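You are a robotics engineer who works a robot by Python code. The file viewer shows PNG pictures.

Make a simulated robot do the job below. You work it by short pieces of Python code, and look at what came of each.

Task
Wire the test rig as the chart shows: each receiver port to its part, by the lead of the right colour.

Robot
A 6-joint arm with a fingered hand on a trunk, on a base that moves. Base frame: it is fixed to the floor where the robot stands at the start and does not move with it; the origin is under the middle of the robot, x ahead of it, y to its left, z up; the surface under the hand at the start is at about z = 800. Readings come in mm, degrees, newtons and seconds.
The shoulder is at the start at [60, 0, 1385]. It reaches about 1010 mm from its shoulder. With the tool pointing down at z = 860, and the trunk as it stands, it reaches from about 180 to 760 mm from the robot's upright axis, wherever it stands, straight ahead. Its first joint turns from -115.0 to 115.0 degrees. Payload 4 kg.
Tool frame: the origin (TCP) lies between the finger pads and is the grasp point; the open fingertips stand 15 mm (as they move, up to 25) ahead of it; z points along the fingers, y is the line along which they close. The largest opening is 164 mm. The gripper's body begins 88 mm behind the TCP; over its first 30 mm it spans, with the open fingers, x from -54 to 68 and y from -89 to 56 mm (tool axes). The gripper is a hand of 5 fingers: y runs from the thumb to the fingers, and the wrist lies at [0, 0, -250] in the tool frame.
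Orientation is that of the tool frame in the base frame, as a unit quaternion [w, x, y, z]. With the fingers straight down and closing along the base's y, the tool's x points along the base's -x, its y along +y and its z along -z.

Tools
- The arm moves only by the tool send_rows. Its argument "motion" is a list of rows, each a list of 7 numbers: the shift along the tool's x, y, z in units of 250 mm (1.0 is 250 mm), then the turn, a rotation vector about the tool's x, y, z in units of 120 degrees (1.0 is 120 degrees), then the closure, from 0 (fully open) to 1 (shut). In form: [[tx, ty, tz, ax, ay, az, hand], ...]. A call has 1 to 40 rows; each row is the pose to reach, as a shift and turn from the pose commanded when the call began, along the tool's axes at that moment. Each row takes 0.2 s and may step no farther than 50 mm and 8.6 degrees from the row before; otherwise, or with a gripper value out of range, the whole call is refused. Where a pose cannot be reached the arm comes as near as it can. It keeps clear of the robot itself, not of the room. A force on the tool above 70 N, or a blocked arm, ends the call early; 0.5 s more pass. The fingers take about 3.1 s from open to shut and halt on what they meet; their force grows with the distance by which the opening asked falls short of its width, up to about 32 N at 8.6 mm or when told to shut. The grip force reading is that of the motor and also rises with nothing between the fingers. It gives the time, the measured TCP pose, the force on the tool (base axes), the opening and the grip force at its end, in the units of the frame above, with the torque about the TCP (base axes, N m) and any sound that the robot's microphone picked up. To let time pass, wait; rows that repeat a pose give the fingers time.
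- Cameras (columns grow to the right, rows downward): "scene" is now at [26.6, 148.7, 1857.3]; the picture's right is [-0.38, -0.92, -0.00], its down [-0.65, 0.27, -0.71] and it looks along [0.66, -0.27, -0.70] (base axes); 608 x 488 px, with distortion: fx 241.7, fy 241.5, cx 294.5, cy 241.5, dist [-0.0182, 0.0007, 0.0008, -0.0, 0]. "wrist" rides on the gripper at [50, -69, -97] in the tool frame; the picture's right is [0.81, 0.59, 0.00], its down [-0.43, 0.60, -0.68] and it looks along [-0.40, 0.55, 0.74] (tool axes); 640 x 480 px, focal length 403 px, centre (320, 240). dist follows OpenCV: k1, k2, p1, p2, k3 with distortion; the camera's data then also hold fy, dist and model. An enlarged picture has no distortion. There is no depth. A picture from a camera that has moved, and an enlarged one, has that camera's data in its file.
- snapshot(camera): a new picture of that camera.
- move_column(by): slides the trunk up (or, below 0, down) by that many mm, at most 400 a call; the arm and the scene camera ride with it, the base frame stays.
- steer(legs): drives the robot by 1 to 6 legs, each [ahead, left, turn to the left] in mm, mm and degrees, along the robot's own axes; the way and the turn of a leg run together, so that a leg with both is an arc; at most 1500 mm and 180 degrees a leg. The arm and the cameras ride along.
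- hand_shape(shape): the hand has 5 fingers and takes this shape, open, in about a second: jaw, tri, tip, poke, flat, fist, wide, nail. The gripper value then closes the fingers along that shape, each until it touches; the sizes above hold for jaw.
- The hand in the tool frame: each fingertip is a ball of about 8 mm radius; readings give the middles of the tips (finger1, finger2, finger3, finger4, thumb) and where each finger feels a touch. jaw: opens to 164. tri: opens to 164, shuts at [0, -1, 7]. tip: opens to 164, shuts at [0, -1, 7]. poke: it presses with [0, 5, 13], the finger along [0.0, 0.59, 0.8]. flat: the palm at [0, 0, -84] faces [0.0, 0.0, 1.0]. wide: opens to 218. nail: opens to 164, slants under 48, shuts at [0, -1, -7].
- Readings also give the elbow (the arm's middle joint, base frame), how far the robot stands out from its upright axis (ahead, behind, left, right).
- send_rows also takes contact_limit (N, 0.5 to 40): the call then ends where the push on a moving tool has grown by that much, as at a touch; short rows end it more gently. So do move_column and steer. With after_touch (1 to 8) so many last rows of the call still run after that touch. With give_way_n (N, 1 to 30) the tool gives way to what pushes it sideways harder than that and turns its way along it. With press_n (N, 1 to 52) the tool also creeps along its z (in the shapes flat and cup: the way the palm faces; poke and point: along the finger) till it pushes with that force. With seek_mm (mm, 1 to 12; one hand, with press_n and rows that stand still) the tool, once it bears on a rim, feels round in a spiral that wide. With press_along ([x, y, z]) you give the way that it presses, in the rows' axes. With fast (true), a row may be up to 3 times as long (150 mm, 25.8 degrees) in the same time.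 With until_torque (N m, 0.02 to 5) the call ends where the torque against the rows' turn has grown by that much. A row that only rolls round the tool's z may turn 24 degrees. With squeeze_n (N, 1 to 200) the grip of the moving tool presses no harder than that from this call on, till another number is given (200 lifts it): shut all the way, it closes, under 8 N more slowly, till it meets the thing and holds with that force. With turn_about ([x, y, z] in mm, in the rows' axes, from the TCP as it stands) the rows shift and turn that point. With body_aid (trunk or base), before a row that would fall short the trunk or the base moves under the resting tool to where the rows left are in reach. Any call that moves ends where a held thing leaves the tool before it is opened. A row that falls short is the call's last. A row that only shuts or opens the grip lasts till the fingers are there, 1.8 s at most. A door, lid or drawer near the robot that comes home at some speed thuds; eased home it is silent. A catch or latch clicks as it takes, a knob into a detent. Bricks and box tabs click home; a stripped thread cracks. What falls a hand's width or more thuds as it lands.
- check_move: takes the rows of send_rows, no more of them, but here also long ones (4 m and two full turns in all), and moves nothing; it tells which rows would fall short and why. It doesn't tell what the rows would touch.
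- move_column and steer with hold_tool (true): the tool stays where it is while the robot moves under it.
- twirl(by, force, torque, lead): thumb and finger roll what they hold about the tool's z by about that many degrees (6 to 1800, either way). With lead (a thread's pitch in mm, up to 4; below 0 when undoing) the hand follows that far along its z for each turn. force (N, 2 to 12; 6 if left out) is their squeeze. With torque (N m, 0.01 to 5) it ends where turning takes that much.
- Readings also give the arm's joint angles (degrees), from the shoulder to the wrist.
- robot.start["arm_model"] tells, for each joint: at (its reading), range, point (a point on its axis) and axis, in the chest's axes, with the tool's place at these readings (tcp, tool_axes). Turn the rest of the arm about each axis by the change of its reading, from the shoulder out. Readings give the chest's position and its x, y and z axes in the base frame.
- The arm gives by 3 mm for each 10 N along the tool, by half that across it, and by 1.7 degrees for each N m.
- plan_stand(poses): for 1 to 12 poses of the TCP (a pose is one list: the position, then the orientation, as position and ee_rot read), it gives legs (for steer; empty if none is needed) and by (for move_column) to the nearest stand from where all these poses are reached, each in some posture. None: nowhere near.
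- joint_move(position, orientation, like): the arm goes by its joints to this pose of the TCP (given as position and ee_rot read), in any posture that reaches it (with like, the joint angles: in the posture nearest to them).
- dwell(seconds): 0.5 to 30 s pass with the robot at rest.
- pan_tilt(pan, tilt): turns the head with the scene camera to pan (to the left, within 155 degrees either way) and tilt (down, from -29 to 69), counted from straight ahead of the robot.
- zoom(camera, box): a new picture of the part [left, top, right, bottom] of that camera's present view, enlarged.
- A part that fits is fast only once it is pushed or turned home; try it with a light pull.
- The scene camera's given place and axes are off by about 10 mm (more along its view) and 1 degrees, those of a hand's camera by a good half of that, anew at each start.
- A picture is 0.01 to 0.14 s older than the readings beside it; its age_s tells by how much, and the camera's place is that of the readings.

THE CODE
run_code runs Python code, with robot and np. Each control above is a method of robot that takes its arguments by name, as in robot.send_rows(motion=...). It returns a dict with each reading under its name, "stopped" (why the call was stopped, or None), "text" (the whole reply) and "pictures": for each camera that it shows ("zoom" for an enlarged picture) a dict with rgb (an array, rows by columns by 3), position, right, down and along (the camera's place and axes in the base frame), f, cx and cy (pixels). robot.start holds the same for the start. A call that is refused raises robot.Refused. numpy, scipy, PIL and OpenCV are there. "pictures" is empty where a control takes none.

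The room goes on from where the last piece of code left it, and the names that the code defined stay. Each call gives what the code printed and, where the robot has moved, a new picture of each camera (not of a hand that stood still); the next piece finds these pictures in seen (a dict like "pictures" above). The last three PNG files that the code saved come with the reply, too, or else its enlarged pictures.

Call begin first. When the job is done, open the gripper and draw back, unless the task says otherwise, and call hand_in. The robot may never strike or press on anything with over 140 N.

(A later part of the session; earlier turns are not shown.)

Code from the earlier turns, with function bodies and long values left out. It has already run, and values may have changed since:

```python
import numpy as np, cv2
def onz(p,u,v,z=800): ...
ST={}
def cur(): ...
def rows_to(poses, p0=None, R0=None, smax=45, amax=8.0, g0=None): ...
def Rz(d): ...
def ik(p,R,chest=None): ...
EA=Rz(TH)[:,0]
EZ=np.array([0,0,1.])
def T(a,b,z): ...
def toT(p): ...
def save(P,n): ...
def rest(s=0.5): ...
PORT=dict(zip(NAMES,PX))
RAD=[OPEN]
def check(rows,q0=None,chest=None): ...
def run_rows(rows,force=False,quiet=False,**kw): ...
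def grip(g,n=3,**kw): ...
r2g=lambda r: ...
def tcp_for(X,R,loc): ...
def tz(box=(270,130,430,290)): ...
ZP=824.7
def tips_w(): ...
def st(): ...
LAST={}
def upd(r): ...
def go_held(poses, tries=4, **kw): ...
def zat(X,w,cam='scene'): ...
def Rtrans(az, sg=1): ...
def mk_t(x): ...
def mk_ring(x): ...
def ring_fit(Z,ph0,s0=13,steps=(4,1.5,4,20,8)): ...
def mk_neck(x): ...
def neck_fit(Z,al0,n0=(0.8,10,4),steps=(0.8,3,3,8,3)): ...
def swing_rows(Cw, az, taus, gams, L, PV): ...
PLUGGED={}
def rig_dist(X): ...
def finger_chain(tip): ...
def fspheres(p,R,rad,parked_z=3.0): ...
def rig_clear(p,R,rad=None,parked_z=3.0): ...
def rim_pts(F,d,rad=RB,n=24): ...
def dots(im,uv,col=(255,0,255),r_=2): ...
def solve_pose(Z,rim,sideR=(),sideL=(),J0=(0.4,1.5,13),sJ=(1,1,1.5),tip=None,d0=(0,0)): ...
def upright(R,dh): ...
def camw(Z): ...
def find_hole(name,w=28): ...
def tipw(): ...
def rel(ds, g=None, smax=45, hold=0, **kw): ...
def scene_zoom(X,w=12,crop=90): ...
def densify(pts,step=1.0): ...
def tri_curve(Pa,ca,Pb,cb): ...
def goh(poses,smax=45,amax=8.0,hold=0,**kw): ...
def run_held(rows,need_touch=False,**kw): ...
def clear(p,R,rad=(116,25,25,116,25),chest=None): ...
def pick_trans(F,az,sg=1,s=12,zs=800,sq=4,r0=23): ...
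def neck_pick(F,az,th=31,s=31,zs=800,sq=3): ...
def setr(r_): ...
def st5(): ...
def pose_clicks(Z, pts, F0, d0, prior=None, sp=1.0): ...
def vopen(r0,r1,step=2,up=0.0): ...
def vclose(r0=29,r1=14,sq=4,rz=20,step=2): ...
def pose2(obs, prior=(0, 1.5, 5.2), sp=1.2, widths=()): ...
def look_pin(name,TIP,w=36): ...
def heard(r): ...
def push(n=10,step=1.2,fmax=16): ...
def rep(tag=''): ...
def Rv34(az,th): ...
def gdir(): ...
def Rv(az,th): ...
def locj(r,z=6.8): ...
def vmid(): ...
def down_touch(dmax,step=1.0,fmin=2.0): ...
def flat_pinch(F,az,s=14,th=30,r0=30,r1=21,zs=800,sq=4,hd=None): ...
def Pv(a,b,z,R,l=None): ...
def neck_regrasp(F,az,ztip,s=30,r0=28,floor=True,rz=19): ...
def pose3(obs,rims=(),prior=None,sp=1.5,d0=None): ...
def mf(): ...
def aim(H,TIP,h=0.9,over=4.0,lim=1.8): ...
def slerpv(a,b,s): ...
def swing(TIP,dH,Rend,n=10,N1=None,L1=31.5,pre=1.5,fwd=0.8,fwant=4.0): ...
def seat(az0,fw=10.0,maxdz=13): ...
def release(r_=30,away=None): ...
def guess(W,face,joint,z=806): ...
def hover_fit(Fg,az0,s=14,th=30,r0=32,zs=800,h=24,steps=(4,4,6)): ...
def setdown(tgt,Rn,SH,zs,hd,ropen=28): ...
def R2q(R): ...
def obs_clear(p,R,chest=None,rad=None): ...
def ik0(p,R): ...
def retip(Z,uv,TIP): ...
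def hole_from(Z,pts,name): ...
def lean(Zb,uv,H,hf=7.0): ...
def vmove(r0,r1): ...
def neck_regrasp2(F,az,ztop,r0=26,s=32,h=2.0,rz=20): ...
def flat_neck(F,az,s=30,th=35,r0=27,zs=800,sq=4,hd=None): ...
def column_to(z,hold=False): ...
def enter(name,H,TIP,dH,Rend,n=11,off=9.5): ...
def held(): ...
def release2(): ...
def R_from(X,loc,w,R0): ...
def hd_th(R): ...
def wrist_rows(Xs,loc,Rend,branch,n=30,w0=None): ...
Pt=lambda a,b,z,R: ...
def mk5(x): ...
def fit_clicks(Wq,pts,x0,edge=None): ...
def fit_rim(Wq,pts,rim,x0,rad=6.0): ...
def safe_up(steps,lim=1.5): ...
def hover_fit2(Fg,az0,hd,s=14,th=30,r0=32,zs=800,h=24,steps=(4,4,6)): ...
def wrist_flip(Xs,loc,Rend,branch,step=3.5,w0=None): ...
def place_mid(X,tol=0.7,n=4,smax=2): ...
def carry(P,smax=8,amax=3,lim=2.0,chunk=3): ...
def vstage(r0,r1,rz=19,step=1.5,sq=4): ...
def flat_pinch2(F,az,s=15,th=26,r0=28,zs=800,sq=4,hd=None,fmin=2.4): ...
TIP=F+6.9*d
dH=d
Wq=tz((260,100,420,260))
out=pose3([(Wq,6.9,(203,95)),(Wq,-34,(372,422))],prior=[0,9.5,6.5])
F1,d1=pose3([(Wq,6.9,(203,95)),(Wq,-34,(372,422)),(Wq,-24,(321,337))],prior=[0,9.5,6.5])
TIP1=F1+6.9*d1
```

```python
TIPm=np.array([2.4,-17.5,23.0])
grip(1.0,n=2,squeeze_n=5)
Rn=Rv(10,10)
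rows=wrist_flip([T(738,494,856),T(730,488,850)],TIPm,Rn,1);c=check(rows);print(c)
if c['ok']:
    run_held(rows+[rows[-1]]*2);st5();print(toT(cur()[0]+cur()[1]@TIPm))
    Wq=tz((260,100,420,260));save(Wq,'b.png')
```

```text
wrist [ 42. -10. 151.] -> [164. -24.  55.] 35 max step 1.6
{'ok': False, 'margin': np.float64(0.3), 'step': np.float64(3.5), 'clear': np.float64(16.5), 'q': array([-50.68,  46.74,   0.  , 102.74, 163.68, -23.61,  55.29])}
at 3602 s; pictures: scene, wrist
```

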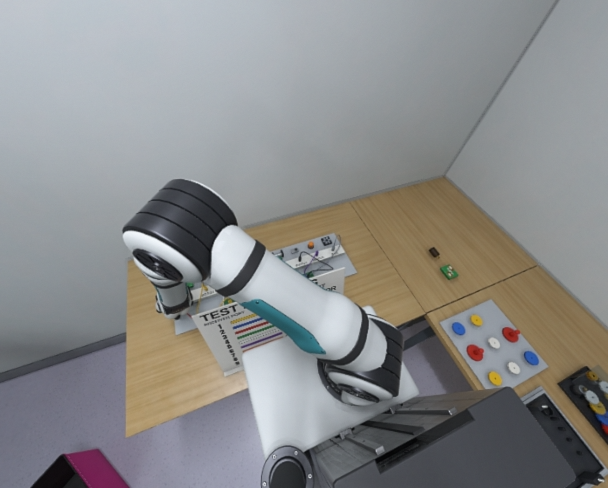

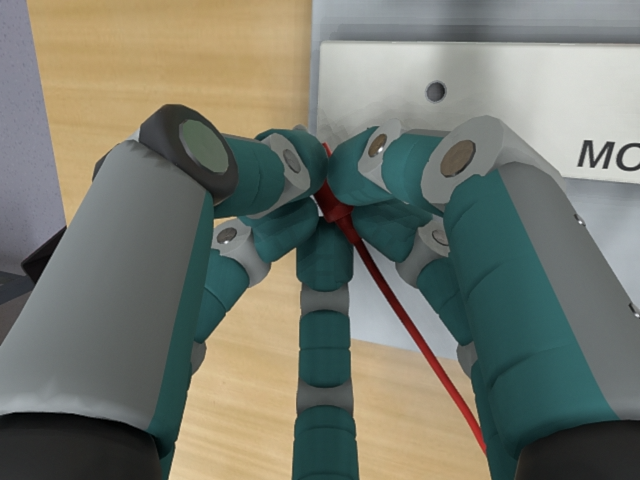

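```python
Rn=Rv(10,11.5)
rows=wrist_flip([T(738,494,856),T(730,488,850)],TIPm,Rn,1);c=check(rows);print(c)
if c['ok']:
    run_held(rows+[rows[-1]]*2);st5();print(toT(cur()[0]+cur()[1]@TIPm))
    rows=rows_to([(tcp_for(T(732,488,818.5),Rn,TIPm),Rn,None)],smax=6);c=check(rows);print(c)
    if c['ok']:
        run_held(rows+[rows[-1]]*2);st5();print(toT(cur()[0]+cur()[1]@TIPm));print(tips_w())
    Wq=tz((260,100,420,260));save(Wq,'b.png')
```

```text
wrist [ 42. -10. 151.] -> [160. -22.  59.] 34 max step 1.5
{'ok': True, 'margin': np.float64(4.2), 'step': np.float64(3.5), 'clear': np.float64(16.8), 'q': array([-51.19,  46.49,   0.  , 103.74, 159.75, -22.17,  59.5 ])}
r [13.7 15.4 14.2 13.6 15. ] z [4.1 5.3 5.1 3.4 4.7] touch [None, [5.1, 9.8, 6.3], [-4.2, 9.2, 6.1], None, None] F [0.1, -0.03, -0.36] ff 2.8
[729.47 486.92 847.93]
{'ok': True, 'margin': np.float64(4.9), 'step': np.float64(1.0), 'clear': np.float64(61.8), 'q': array([-51.01,  50.78,   0.  , 101.84, 157.53, -19.9 ,  61.72])}
r [13.7 15.4 14.2 13.6 15. ] z [4.1 5.3 5.1 3.4 4.7] touch [None, [5.1, 10.6, 5.3], [-3.9, 9.5, 5.9], None, None] F [-0.07, 0.65, -0.12] ff 2.7
[732.75 487.83 818.5 ]
[[717.74 474.28 834.23]
 [702.52 474.55 829.94]
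 [699.59 493.22 830.27]
 [712.96 500.03 834.98]
 [726.22 489.47 835.92]]
at 3611 s; pictures: scene, wrist, b.png
```

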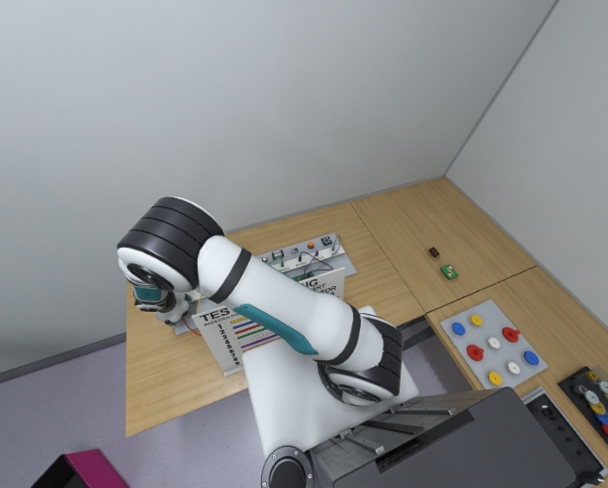

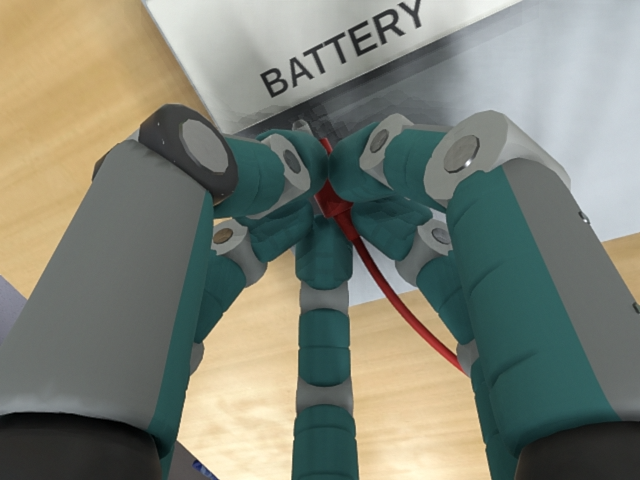

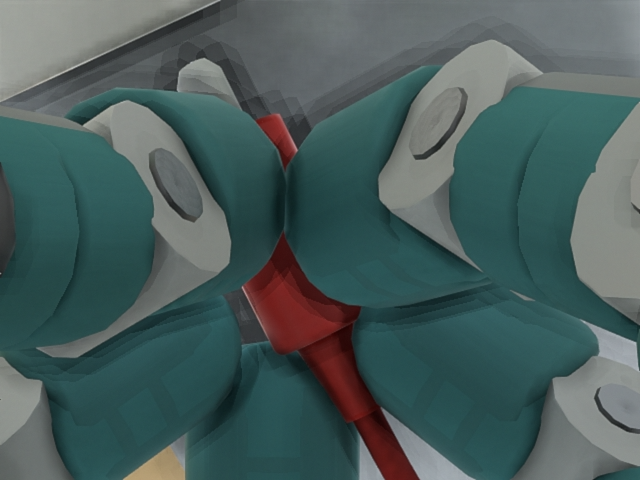

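```python
ims=[]
for i in range(9):
    rel([EA*1.3],hold=2);f=toT(mf());print(i,toT(cur()[0]+cur()[1]@TIPm).round(1),f.round(1),LAST.get('touch'),ST['finger_force'])
    if np.linalg.norm(f)>2.0: break
Wq=tz((260,100,420,260));save(Wq,'b.png')
```

```text
0 [734.5 488.5 819. ] [ 0.  -0.3 -0.1] [None, [3.8, 10.0, 6.3], [-4.6, 9.1, 5.7], None, None] 2.8
1 [734.9 487.5 819.5] [ 0.2 -0.   0.3] [None, [5.2, 9.9, 6.3], [-4.1, 9.2, 6.0], None, None] 2.7
2 [736.  488.8 819.1] [ 0.3 -0.1 -0.6] [None, [4.8, 9.7, 5.8], [-4.1, 8.5, 6.5], None, None] 3.0
3 [736.7 487.4 819.9] [-0.1  0.2  0.2] [None, [5.2, 9.6, 6.2], [-4.0, 9.3, 6.0], None, None] 2.8
stop: stopped in row 3: the held thing left the tool; the commanded pose is 
4 [739.4 488.5 819.4] [-0.9  0.1 -0.5] [None, [3.7, 10.8, 6.1], [-4.4, 7.8, 7.6], None, None] 3.3
5 [740.  488.6 819.4] [-1.  -0.2 -0.1] [None, [5.8, 8.2, 5.3], [-5.2, 6.5, 5.6], None, None] 5.2
6 [742.2 489.5 819.9] [-1.2  0.3  0.4] [None, [4.9, 6.9, 5.8], [-5.3, 5.6, 6.2], None, None] 5.2
7 [743.4 489.  820. ] [-2.7 -0.4  1.7] [None, [6.0, 7.8, 6.1], [-3.8, 5.3, 7.1], None, None] 5.0
at 3618 s; pictures: scene, wrist, b.png
```

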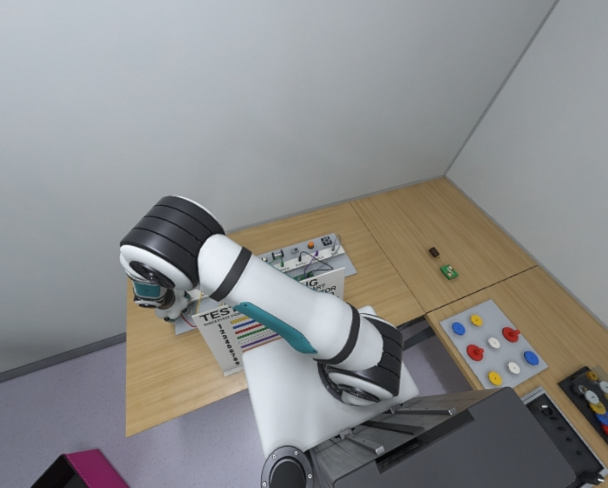

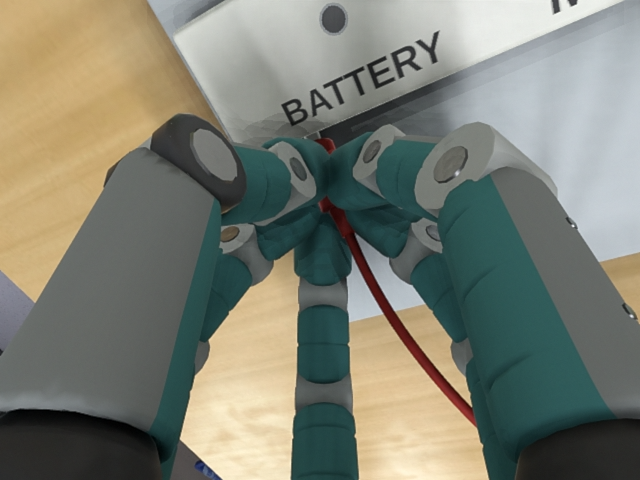

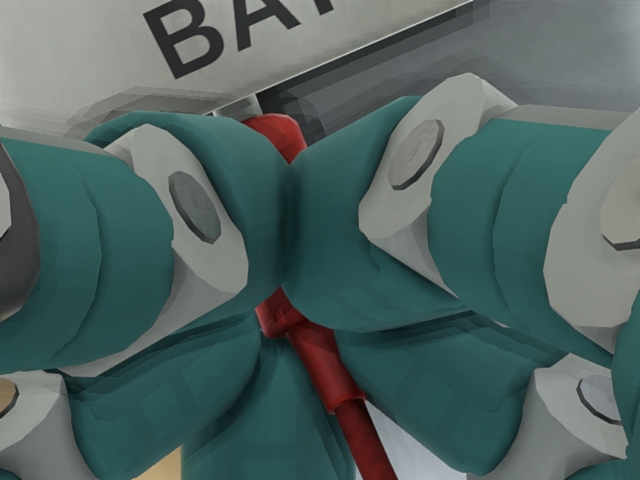

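```python
rel([-EA*3,-EA*6],hold=1);st5()
rel([EZ*8,EZ*16,EZ*24,EZ*32],hold=1);st5()
Za=tz((255,85,355,160)); Zb=tz((280,175,380,250));save(Za,'a.png');save(Zb,'b.png')
```

```text
r [ 9.9 12.5 12.4 10.7 11.7] z [4.  4.3 5.  4.2 5.3] touch [None, [3.8, 7.8, 4.8], [-5.2, 6.1, 6.3], None, None] F [-0.2, -0.2, -0.6] ff 4.9
r [ 9.9 12.5 12.4 10.7 11.7] z [4.  4.3 5.  4.2 5.3] touch [None, [4.4, 7.9, 4.7], [-6.1, 5.3, 6.1], None, None] F [-0.2, 0.3, 0.1] ff 4.8
at 3622 s; pictures: scene, wrist, a.png, b.png
```

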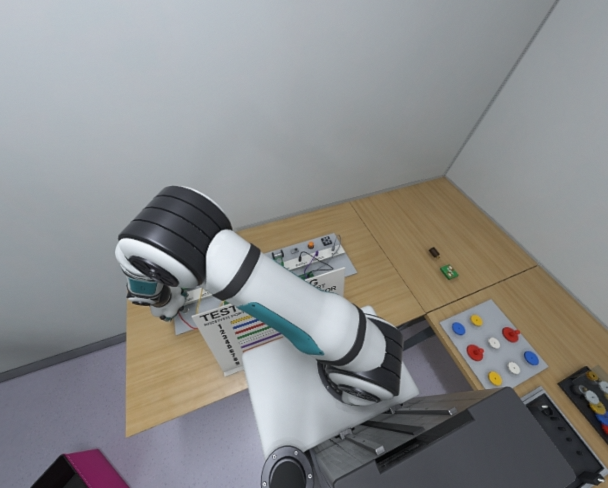

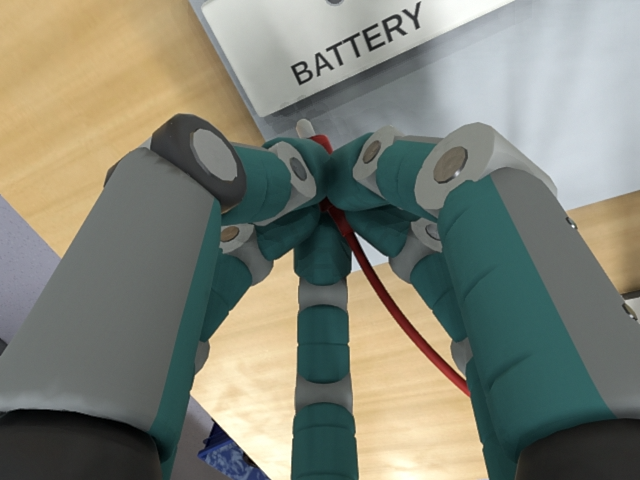

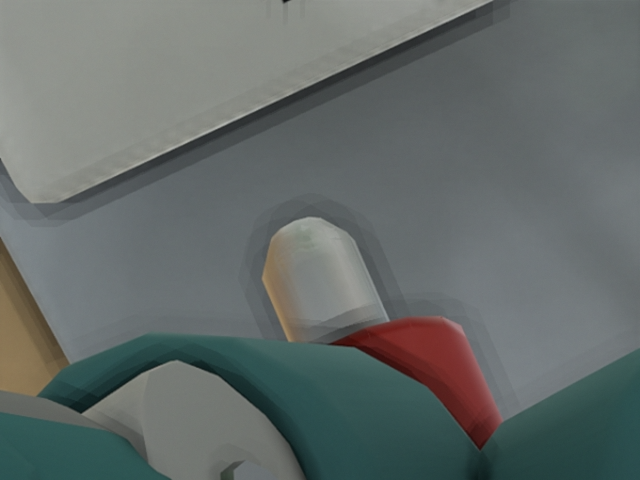

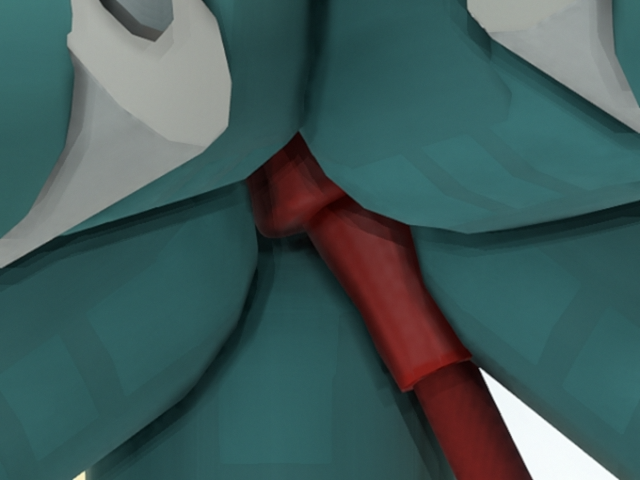

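```python
F,d=pose3([(Za,6.9,(310,264)),(Zb,-34,(437,374))],prior=[0,7,5.5]);TIP=F+6.9*d;dH=d
LJ=locj(9,5.5);setr(14)
print(toT(cur()[0]+cur()[1]@LJ))
rows=wrist_flip([T(730,478,885),T(750,460,905)],LJ,Rv(69,8),0);c=check(rows);print(c)
if c['ok']:
    ROWS=rows
    for i in range(0,len(ROWS),8):
        seg=ROWS[i:i+8];seg=rows_to([seg[0]])+seg[1:]
        run_held(seg+[seg[-1]]*2);print(toT(cur()[0]).round(0),hd_th(cur()[1]),toT(mf()).round(1),held())
        if np.linalg.norm(mf())>2 or not held(): break
    st5()
    Za=tz((255,85,355,160)); Zb=tz((280,175,380,250));save(Za,'a.png');save(Zb,'b.png')
    Z=zat(T(720,440,850),110,'scene');save(Z,'c.png')
```

```text
F [  1.52 -10.99  25.56] d [ 0.02 -0.68  0.74] tilt 42.6 tip [  1.68 -15.66  30.64] J [ 0.72 12.01  0.53] res 0.43
[709.68 485.27 865.84]
wrist [161. -23.  58.] -> [  8.  29. 146.] 46 max step 5.5
{'ok': True, 'margin': np.float64(6.7), 'step': np.float64(6.0), 'clear': np.float64(43.4), 'q': array([-41.52,  43.18,   0.  , 100.48,   7.68,  29.31, 146.07])}
[722. 485. 879.] (21, 20, 20) [ 0.1 -0.4 -0.1] True
[728. 483. 887.] (32, 23, 23) [-0.4 -0.  -0.2] True
[737. 477. 896.] (36, 24, 25) [ 0.5 -0.  -0.4] True
[742. 474. 900.] (46, 21, 23) [ 0.3  0.2 -0.5] True
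[750. 468. 909.] (59, 15, 16) [-0.6  0.1  0. ] True
[752. 466. 911.] (69, 8, 8) [-0.1 -0.1 -0.1] True
r [ 9.9 12.5 12.4 10.7 11.7] z [4.  4.3 5.  4.2 5.3] touch [None, [3.8, 8.5, 5.4], [-4.9, 5.8, 4.7], None, None] F [-0.14, -0.09, -0.06] ff 4.7
at 3637 s; pictures: scene, wrist, a.png, b.png, c.png
```

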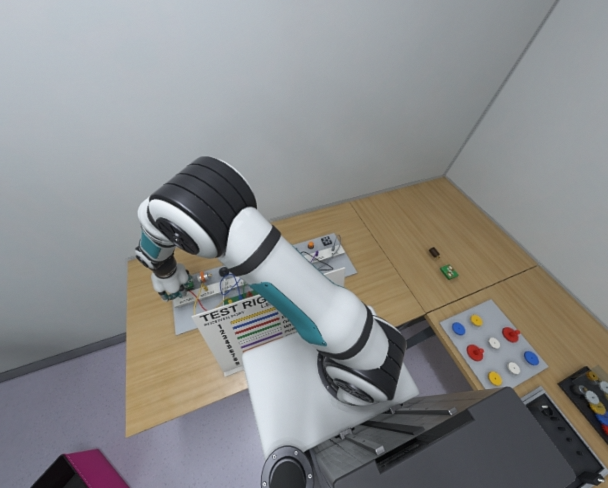

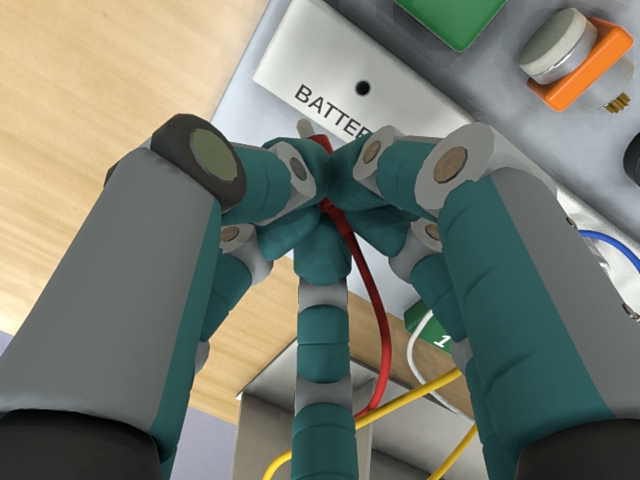

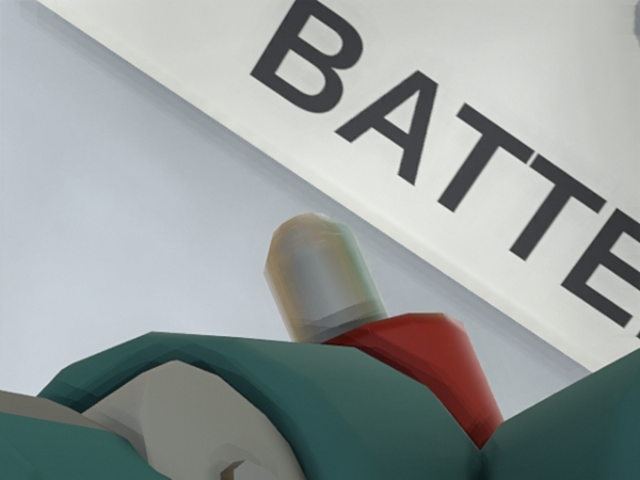

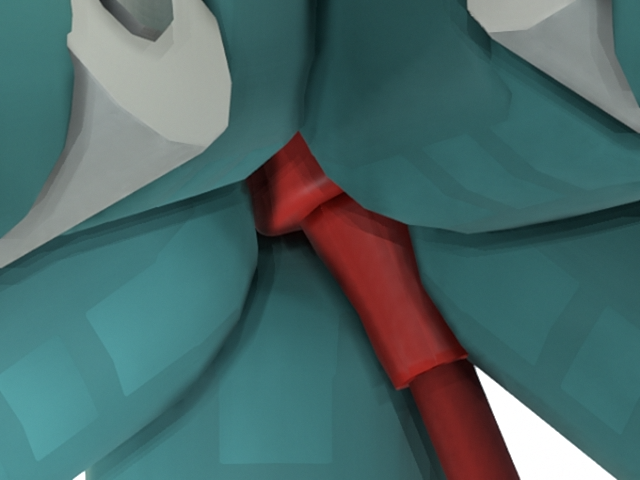

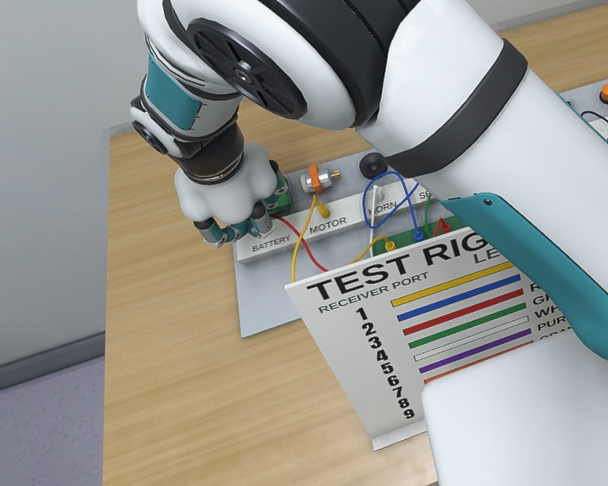

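```python
F,d=pose3([(Za,6.9,(311,259)),(Zb,-34,(433,371))],prior=[0,7,5.5]);TIP=F+6.9*d;dH=d
hd=69;Rn=Rv(hd,-12)
ok=carry([(tcp_for(PORT['BATTERY']+EZ*28-Rz(hd)@EA*6,Rn,TIP),Rn,None)],smax=8,amax=3,lim=2.0)
rest()
H,im=find_hole('BATTERY');save(im,'c.png');print(toT(H))
Za=tz((255,85,355,160)); Zb=tz((280,175,380,250));save(Za,'a.png');save(Zb,'b.png')
```

```text
F [  1.63 -11.13  25.73] d [ 0.03 -0.68  0.74] tilt 42.5 tip [  1.84 -15.79  30.82] J [ 0.6  11.83  0.68] res 0.39
{'ok': True, 'margin': np.float64(13.0), 'step': np.float64(3.6), 'clear': np.float64(139.7), 'q': array([-43.78,  55.03,   0.  ,  81.97,  -6.24,  53.9 , 158.96])}
done [763. 455. 886.] (69, -12, 12) True
hole BATTERY [ 0.95 -1.5   3.25] 0.64
[769.66 464.92 824.69]
at 3643 s; pictures: scene, wrist, c.png, a.png, b.png
```

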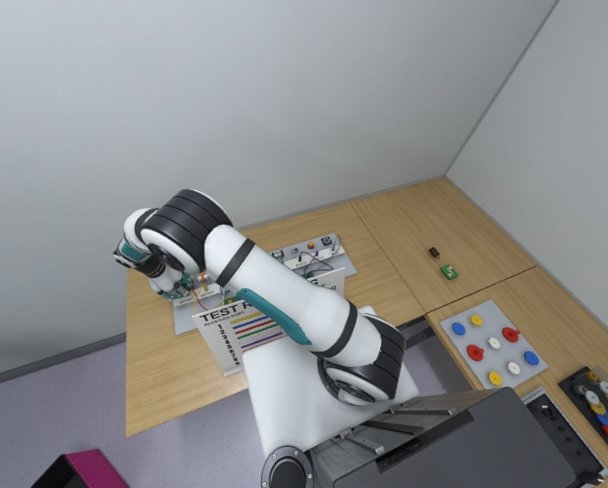

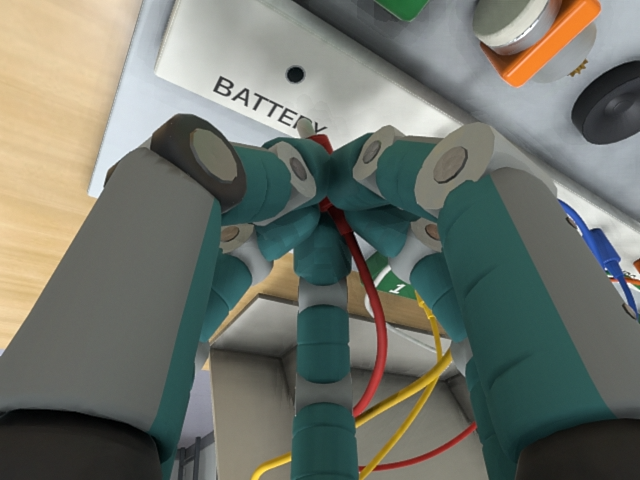

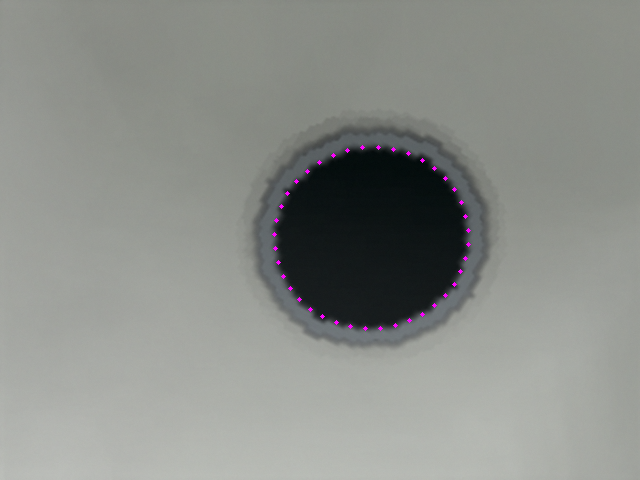

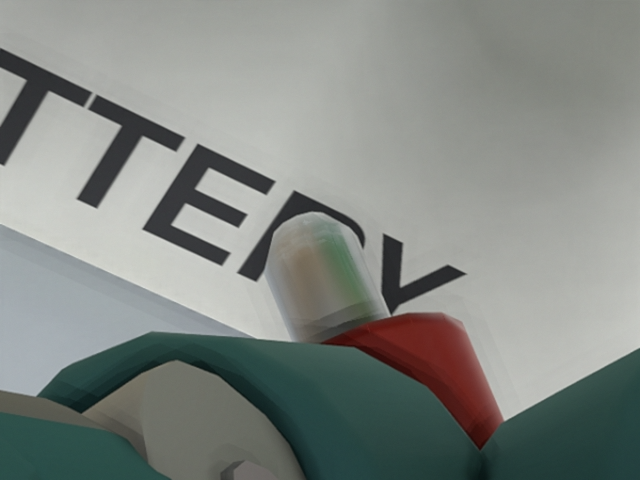

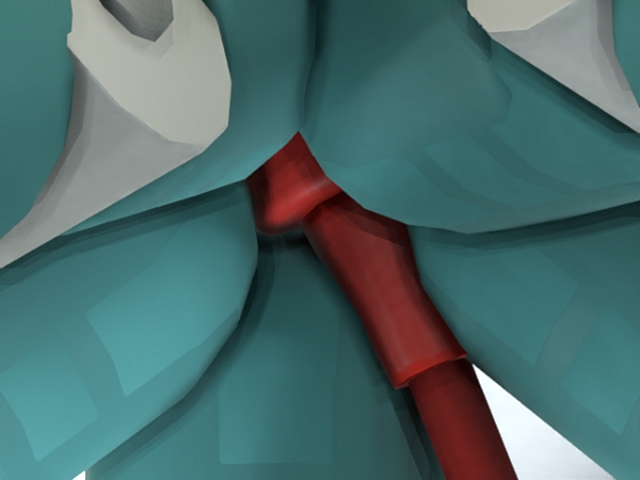

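```python
F,d=pose3([(Za,6.9,(312,258)),(Zb,-34,(431,369))],prior=[0,7,5.5]);TIP=F+6.9*d;dH=d
ok=carry([(tcp_for(H+EZ*10,Rn,TIP),Rn,None)],smax=5,amax=3,lim=2.0);rest()
Z,W,H=look_pin('BATTERY',TIP);print(toT(H),toT(cur()[0]+cur()[1]@TIP))
print(check(rows_to([(tcp_for(H+EZ*30,Rv(69,-5),locj(7,5.5)),Rv(69,-5),None)])))
```

```text
F [  1.62 -11.08  25.95] d [ 0.03 -0.67  0.74] tilt 42.1 tip [  1.83 -15.71  31.07] J [ 0.57 11.7   0.74] res 0.38
{'ok': True, 'margin': np.float64(12.9), 'step': np.float64(0.7), 'clear': np.float64(150.3), 'q': array([-43.85,  57.69,   0.  ,  79.87,  -6.26,  53.33, 159.1 ])}
done [766. 457. 869.] (69, -12, 12) True
hole [ 1.09 -1.21] 0.54 tip px [317.87 314.08]
[769.79 465.2  824.69] [771.12 465.11 835.71]
{'ok': True, 'margin': np.float64(15.7), 'step': np.float64(9.1), 'clear': np.float64(145.8), 'q': array([-43.1 ,  56.6 ,   0.  ,  82.94,  -3.02,  44.84, 156.35])}
at 3648 s; pictures: scene, wrist, a.png
```

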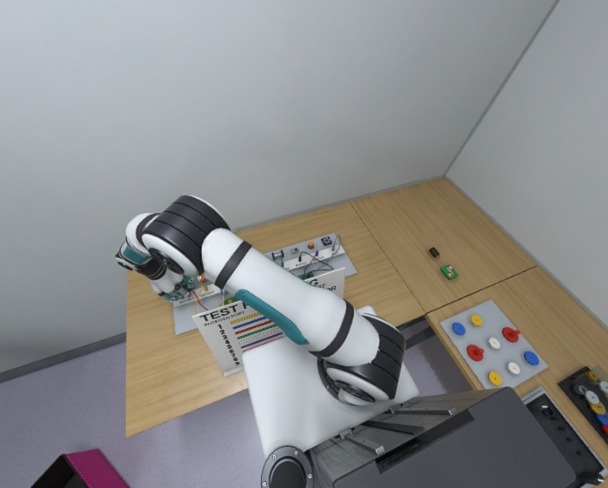

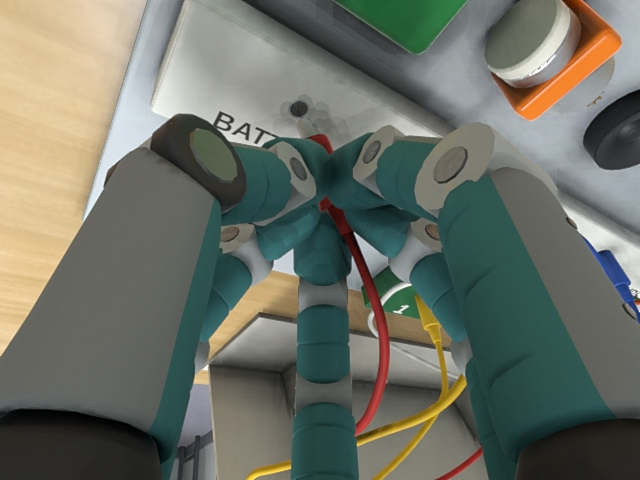

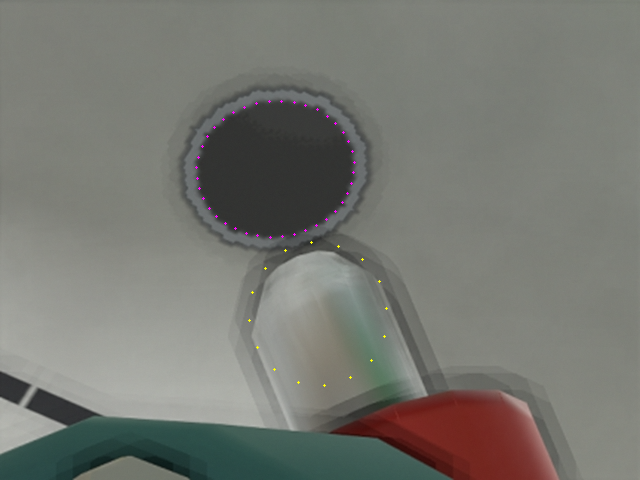

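```python
Zh,Zb=enter('BATTERY',H,TIP,dH,Rv(hd,-5),n=10,off=6)
```

```text
t [ -1.12   0.55 -10.42] los 37.0
along -0.8 [-0.36 -0.89  1.65]
hole [-0.89 -3.15] 0.45 tip px [317.87 314.08]
L0 34.5 N0 [0.76 7.39 5.5 ]
1 [-1.2 -1.6  0.5] 1.0 [] 
2 [-1.4 -1.7  3.9] 1.0 [] 
3 [-0.  -0.9  3.3] 1.2 [] 
4 [-1.  -1.8  4.6] 1.1 [] 
5 [-1.6 -1.1  4.8] 0.8 [] 
6 [-0.8 -2.3  3.7] 0.9 [] 
7 [-1.  -0.2  3.6] 1.0 [] 
8 [-0.5  0.1  4.1] 1.0 [] 
9 [-1.6 -1.2  3.2] 1.2 [] 
10 [-1.1 -0.7  4.9] 1.0 [] 
r [ 9.9 11.9 12.4 10.7 11.7] z [4.  5.6 5.  4.2 5.3] touch [None, [5.3, 6.2, 7.3], [-5.3, 6.3, 7.5], None, None] F [-1.3, -0.3, 4.9] ff 5.2
at 3660 s; pictures: scene, wrist, a.png, b.png, c.png
```

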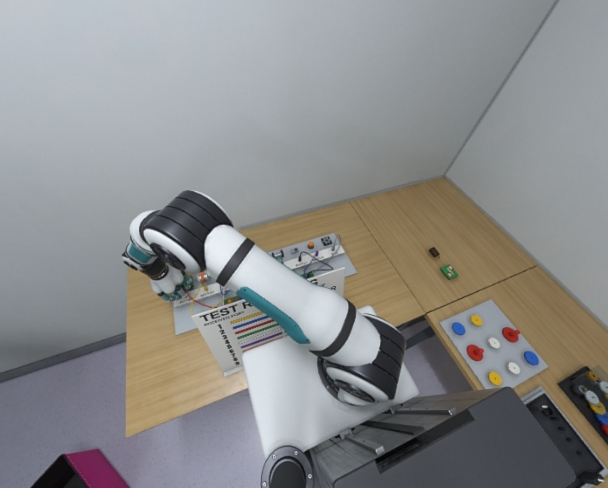

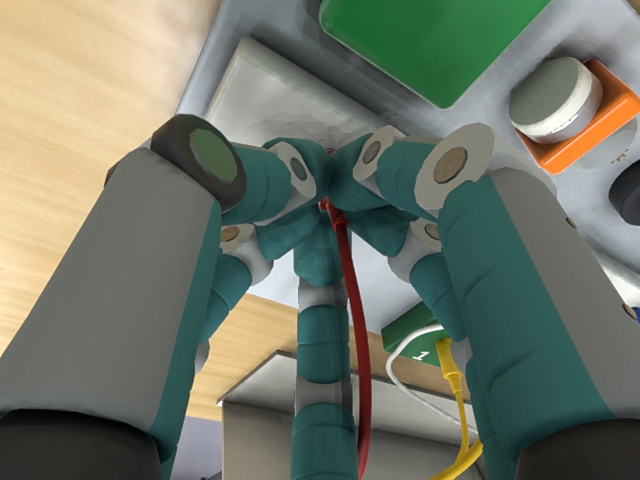

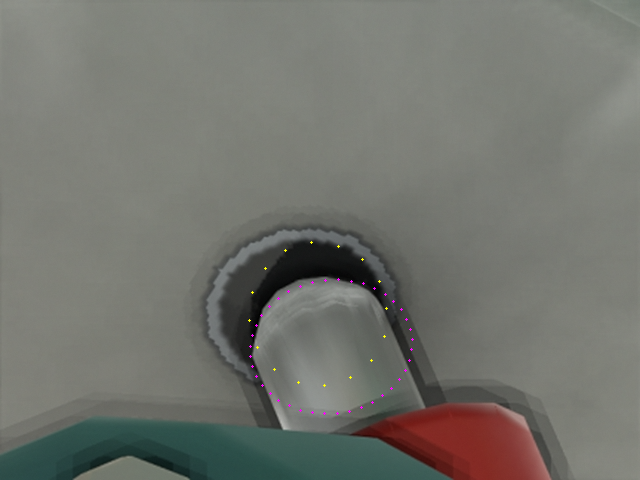

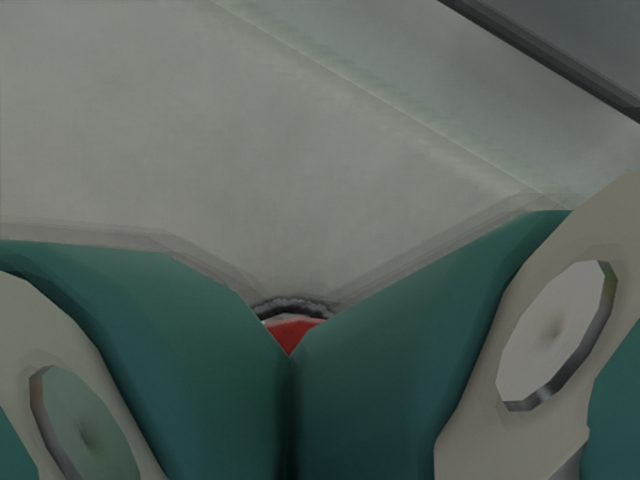

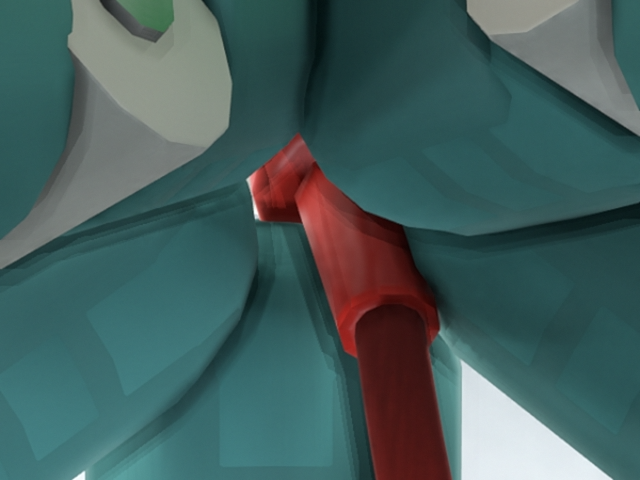

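```python
Hh=onz(camw(Zh),294,296+52,ZP);print(toT(Hh),toT(H))
e=lean(Zb,(388,325),(Hh+H)/2)
```

```text
[768.58 463.46 824.7 ] [769.79 465.2  824.69]
joint off [ 1.3  -0.56  0.  ] deg 1.9
at 3660 s; pictures: none, as the robot has not moved
```

```python
rel([-e*0.78-EZ],hold=1);print(toT(mf()))
ok=seat(0,fw=10,maxdz=18);print(ok);st5()
Z=zat(T(760,450,840),50,'scene');save(Z,'a.png')
```

```text
[-0.86 -0.85  6.3 ]
(0, 0) 4.8 [-0.5 -1.5  7.3] True
seated [-0.  -2.5  9.9] [771.1  471.62 851.32]
True
r [ 9.9 12.3 12.4 10.7 11.7] z [4.  4.  5.  4.2 5.3] touch [None, [5.9, 7.1, 9.4], [-5.7, 5.9, 8.2], None, None] F [-0.9, -2.3, 9.9] ff 5.3
at 3666 s; pictures: scene, wrist, a.png
```

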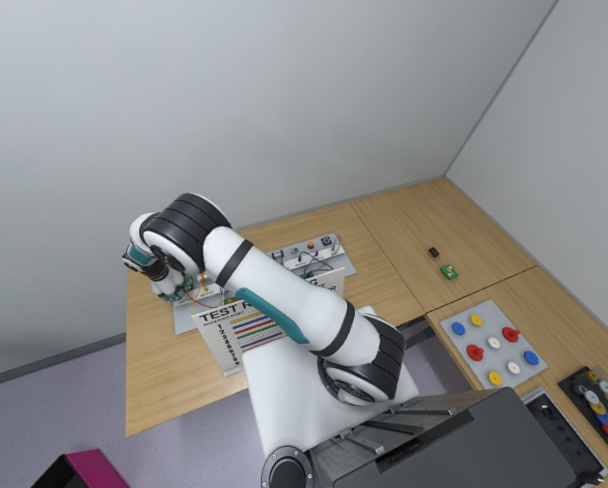

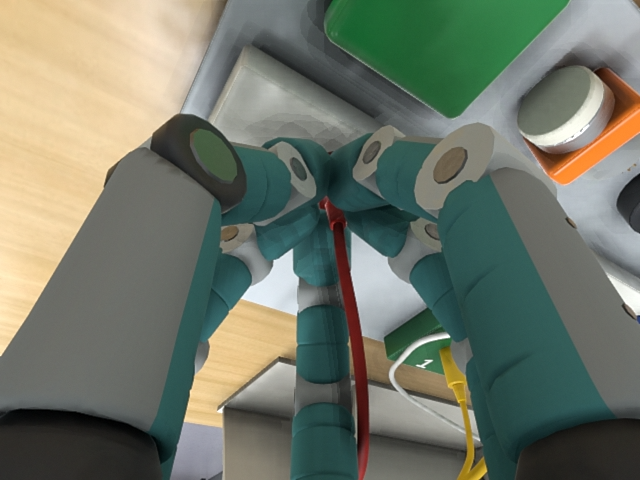

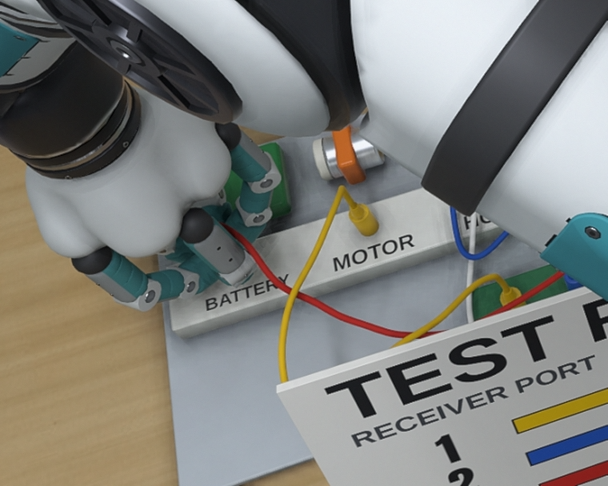

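```python
print(PLUGGED)
rel([EZ*3]);grip(r2g(21),n=3,squeeze_n=4);setr(21);st5()
ok=safe_up([EZ*8]*6,lim=1.3);print(ok)
Z=zat(T(760,450,860),50,'scene');save(Z,'a.png')
```

```text
{'FAN': 'grey', '8': 'grey', 'SWITCH': 'black', '9': 'black', 'BEACON': 'purple', '6': 'purple', 'WINCH': 'green', '4': 'green', 'LAMPS': 'orange', '7': 'orange', '5': 'white', 'HORN': 'white', 'SERVO': 'blue', '2': 'blue', '1': 'yellow', 'MOTOR': 'yellow', '3': 'red'}
r [21.7 21.2 20.7 20.7 20.8] z [6.2 7.  7.1 6.4 7.5] touch None F [-0.12, 0.01, 0.51] ff 0.1
[771. 471. 863.] [-0.3 -0.1  0.1] None
[771. 471. 870.] [0.1 0.1 0.2] None
[771. 472. 880.] [ 0.4 -0.2  0.1] None
[771. 471. 887.] [ 0.1 -0.8  0.2] None
[772. 471. 895.] [ 0.1  0.3 -0.7] None
[771. 470. 904.] [-0.3  0.1  0.1] None
True
at 3675 s; pictures: scene, wrist, a.png
```

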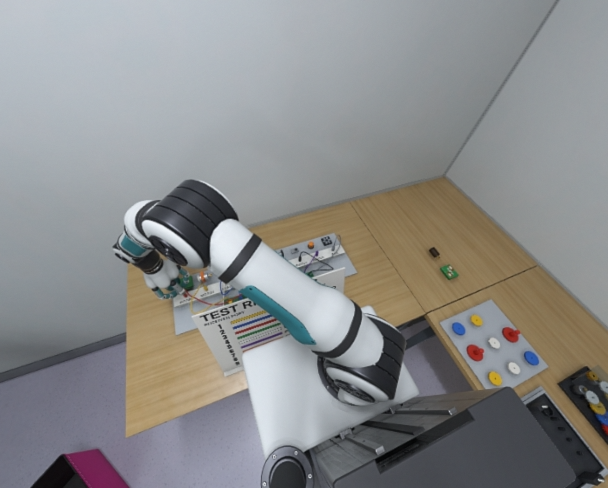

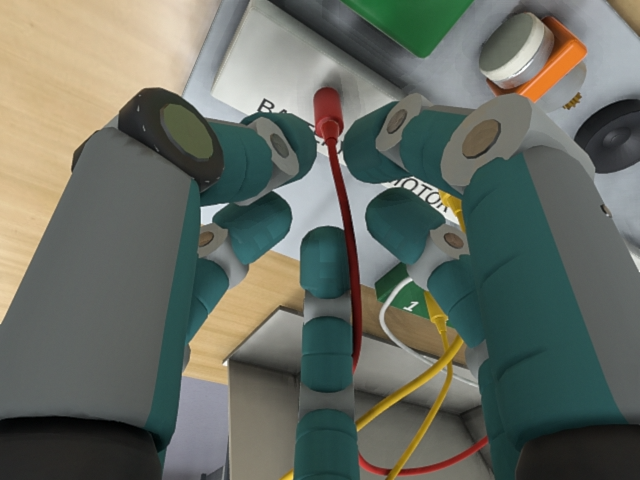

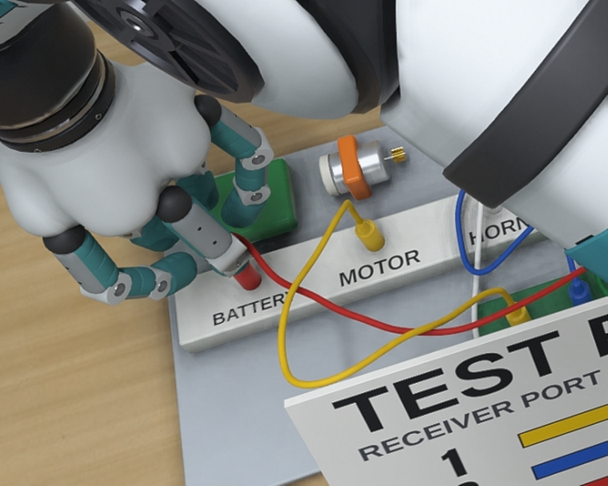

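```python
PLUGGED['BATTERY']='red'
ok=safe_up([EZ*8]*7,lim=1.3);print(ok)
Z=zat(T(760,450,880),55,'scene');save(Z,'a.png')
```

```text
[771. 471. 912.] [-0.3 -0.2 -0.2] None
[771. 471. 919.] [-0.4  0.1 -0.1] None
[771. 473. 927.] [-0.1  0.  -0.1] None
[769. 472. 935.] [-0.2  0.2  0.2] None
[770. 472. 943.] [-0.5  0.1  0. ] None
[771. 472. 952.] [-0.2 -0.2  0.6] None
[771. 471. 960.] [ 0.1  0.1 -0.4] None
True
at 3680 s; pictures: scene, wrist, a.png
```

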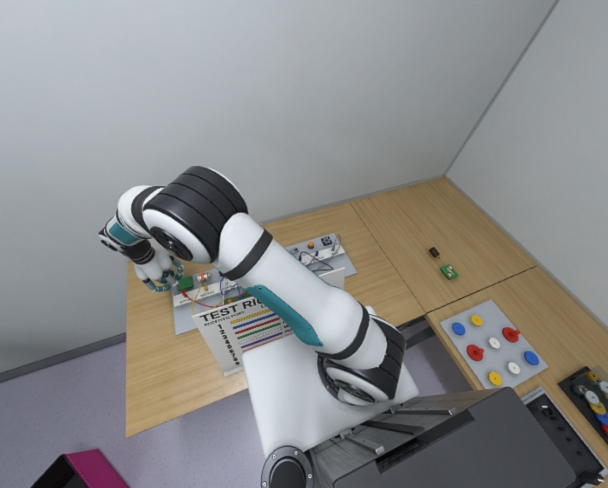

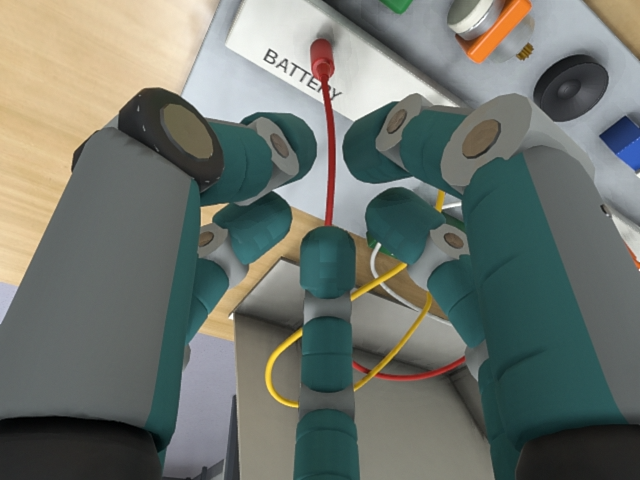

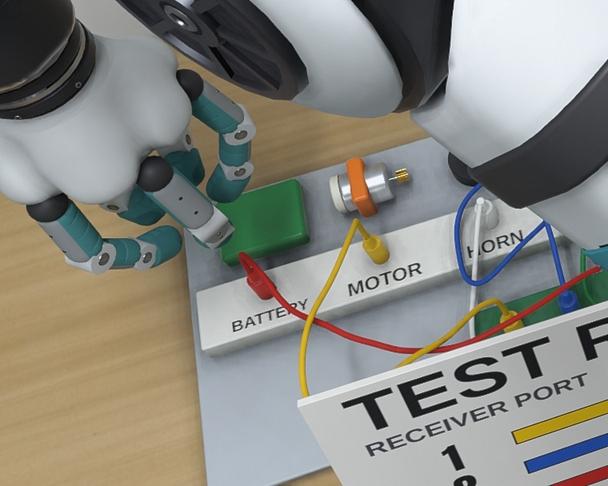

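```python
ok=safe_up([EZ*20]*2,lim=1.3)
grip(r2g(70),n=5);setr(70)
rows=rows_to([(T(745,440,1010),Rv(80,0),None)],smax=15,amax=5);c=check(rows);print(c)
if c['ok']: run_rows(rows+[rows[-1]]*2)
print(ST['joint angles'],toT(mf()))
```

```text
[770. 471. 980.] [0.  0.  0.4] None
[770. 472. 999.] [ 0.1  0.1 -0.3] None
{'ok': True, 'margin': np.float64(20.8), 'step': np.float64(4.9), 'clear': np.float64(133.0), 'q': array([-41.74,  32.91,   0.  ,  99.74,   0.07,  47.2 , 141.71])}
[-41.8, 32.8, 0.0, 99.8, -0.2, 46.9, 142.1] [-0.54 -0.47  0.12]
at 3686 s; pictures: scene, wrist
```

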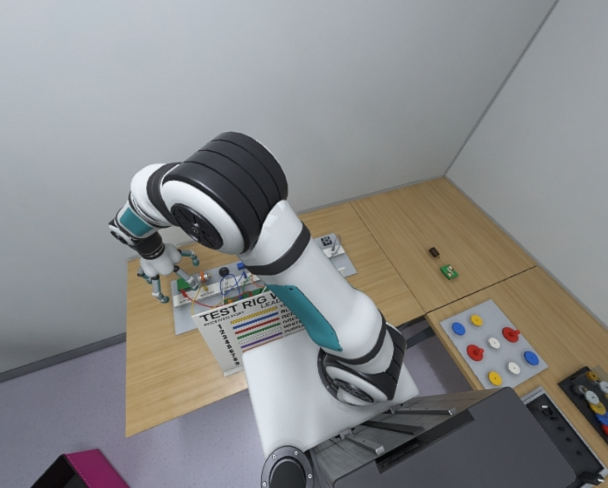

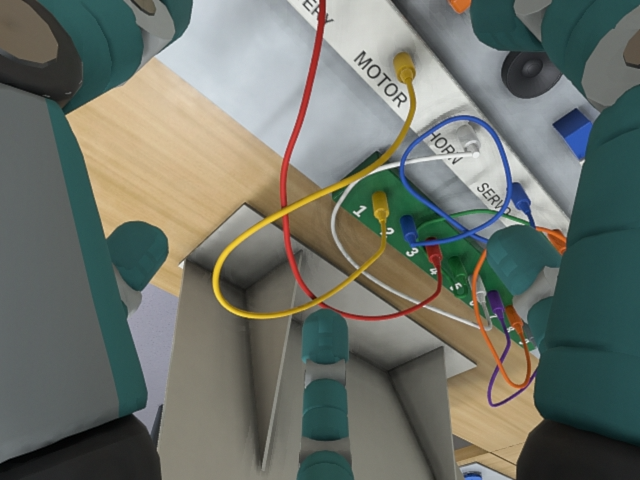

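```python
rows=rows_to([(T(745,450,1000),Rv(110,0),None)],smax=15,amax=5);c=check(rows);print(c)
if c['ok']: run_rows(rows+[rows[-1]]*2)
save(zat(T(685,270,840),70,'wrist'),'a.png')
save(zat(T(685,120,840),55,'wrist'),'b.png')
save(zat(T(771,330,840),110,'wrist'),'c.png')
```

```text
{'ok': True, 'margin': np.float64(33.9), 'step': np.float64(4.3), 'clear': np.float64(133.4), 'q': array([-42.52,  34.81,   0.  ,  98.28,   0.07,  46.78, 112.49])}
at 3688 s; pictures: scene, wrist, a.png, b.png, c.png
```

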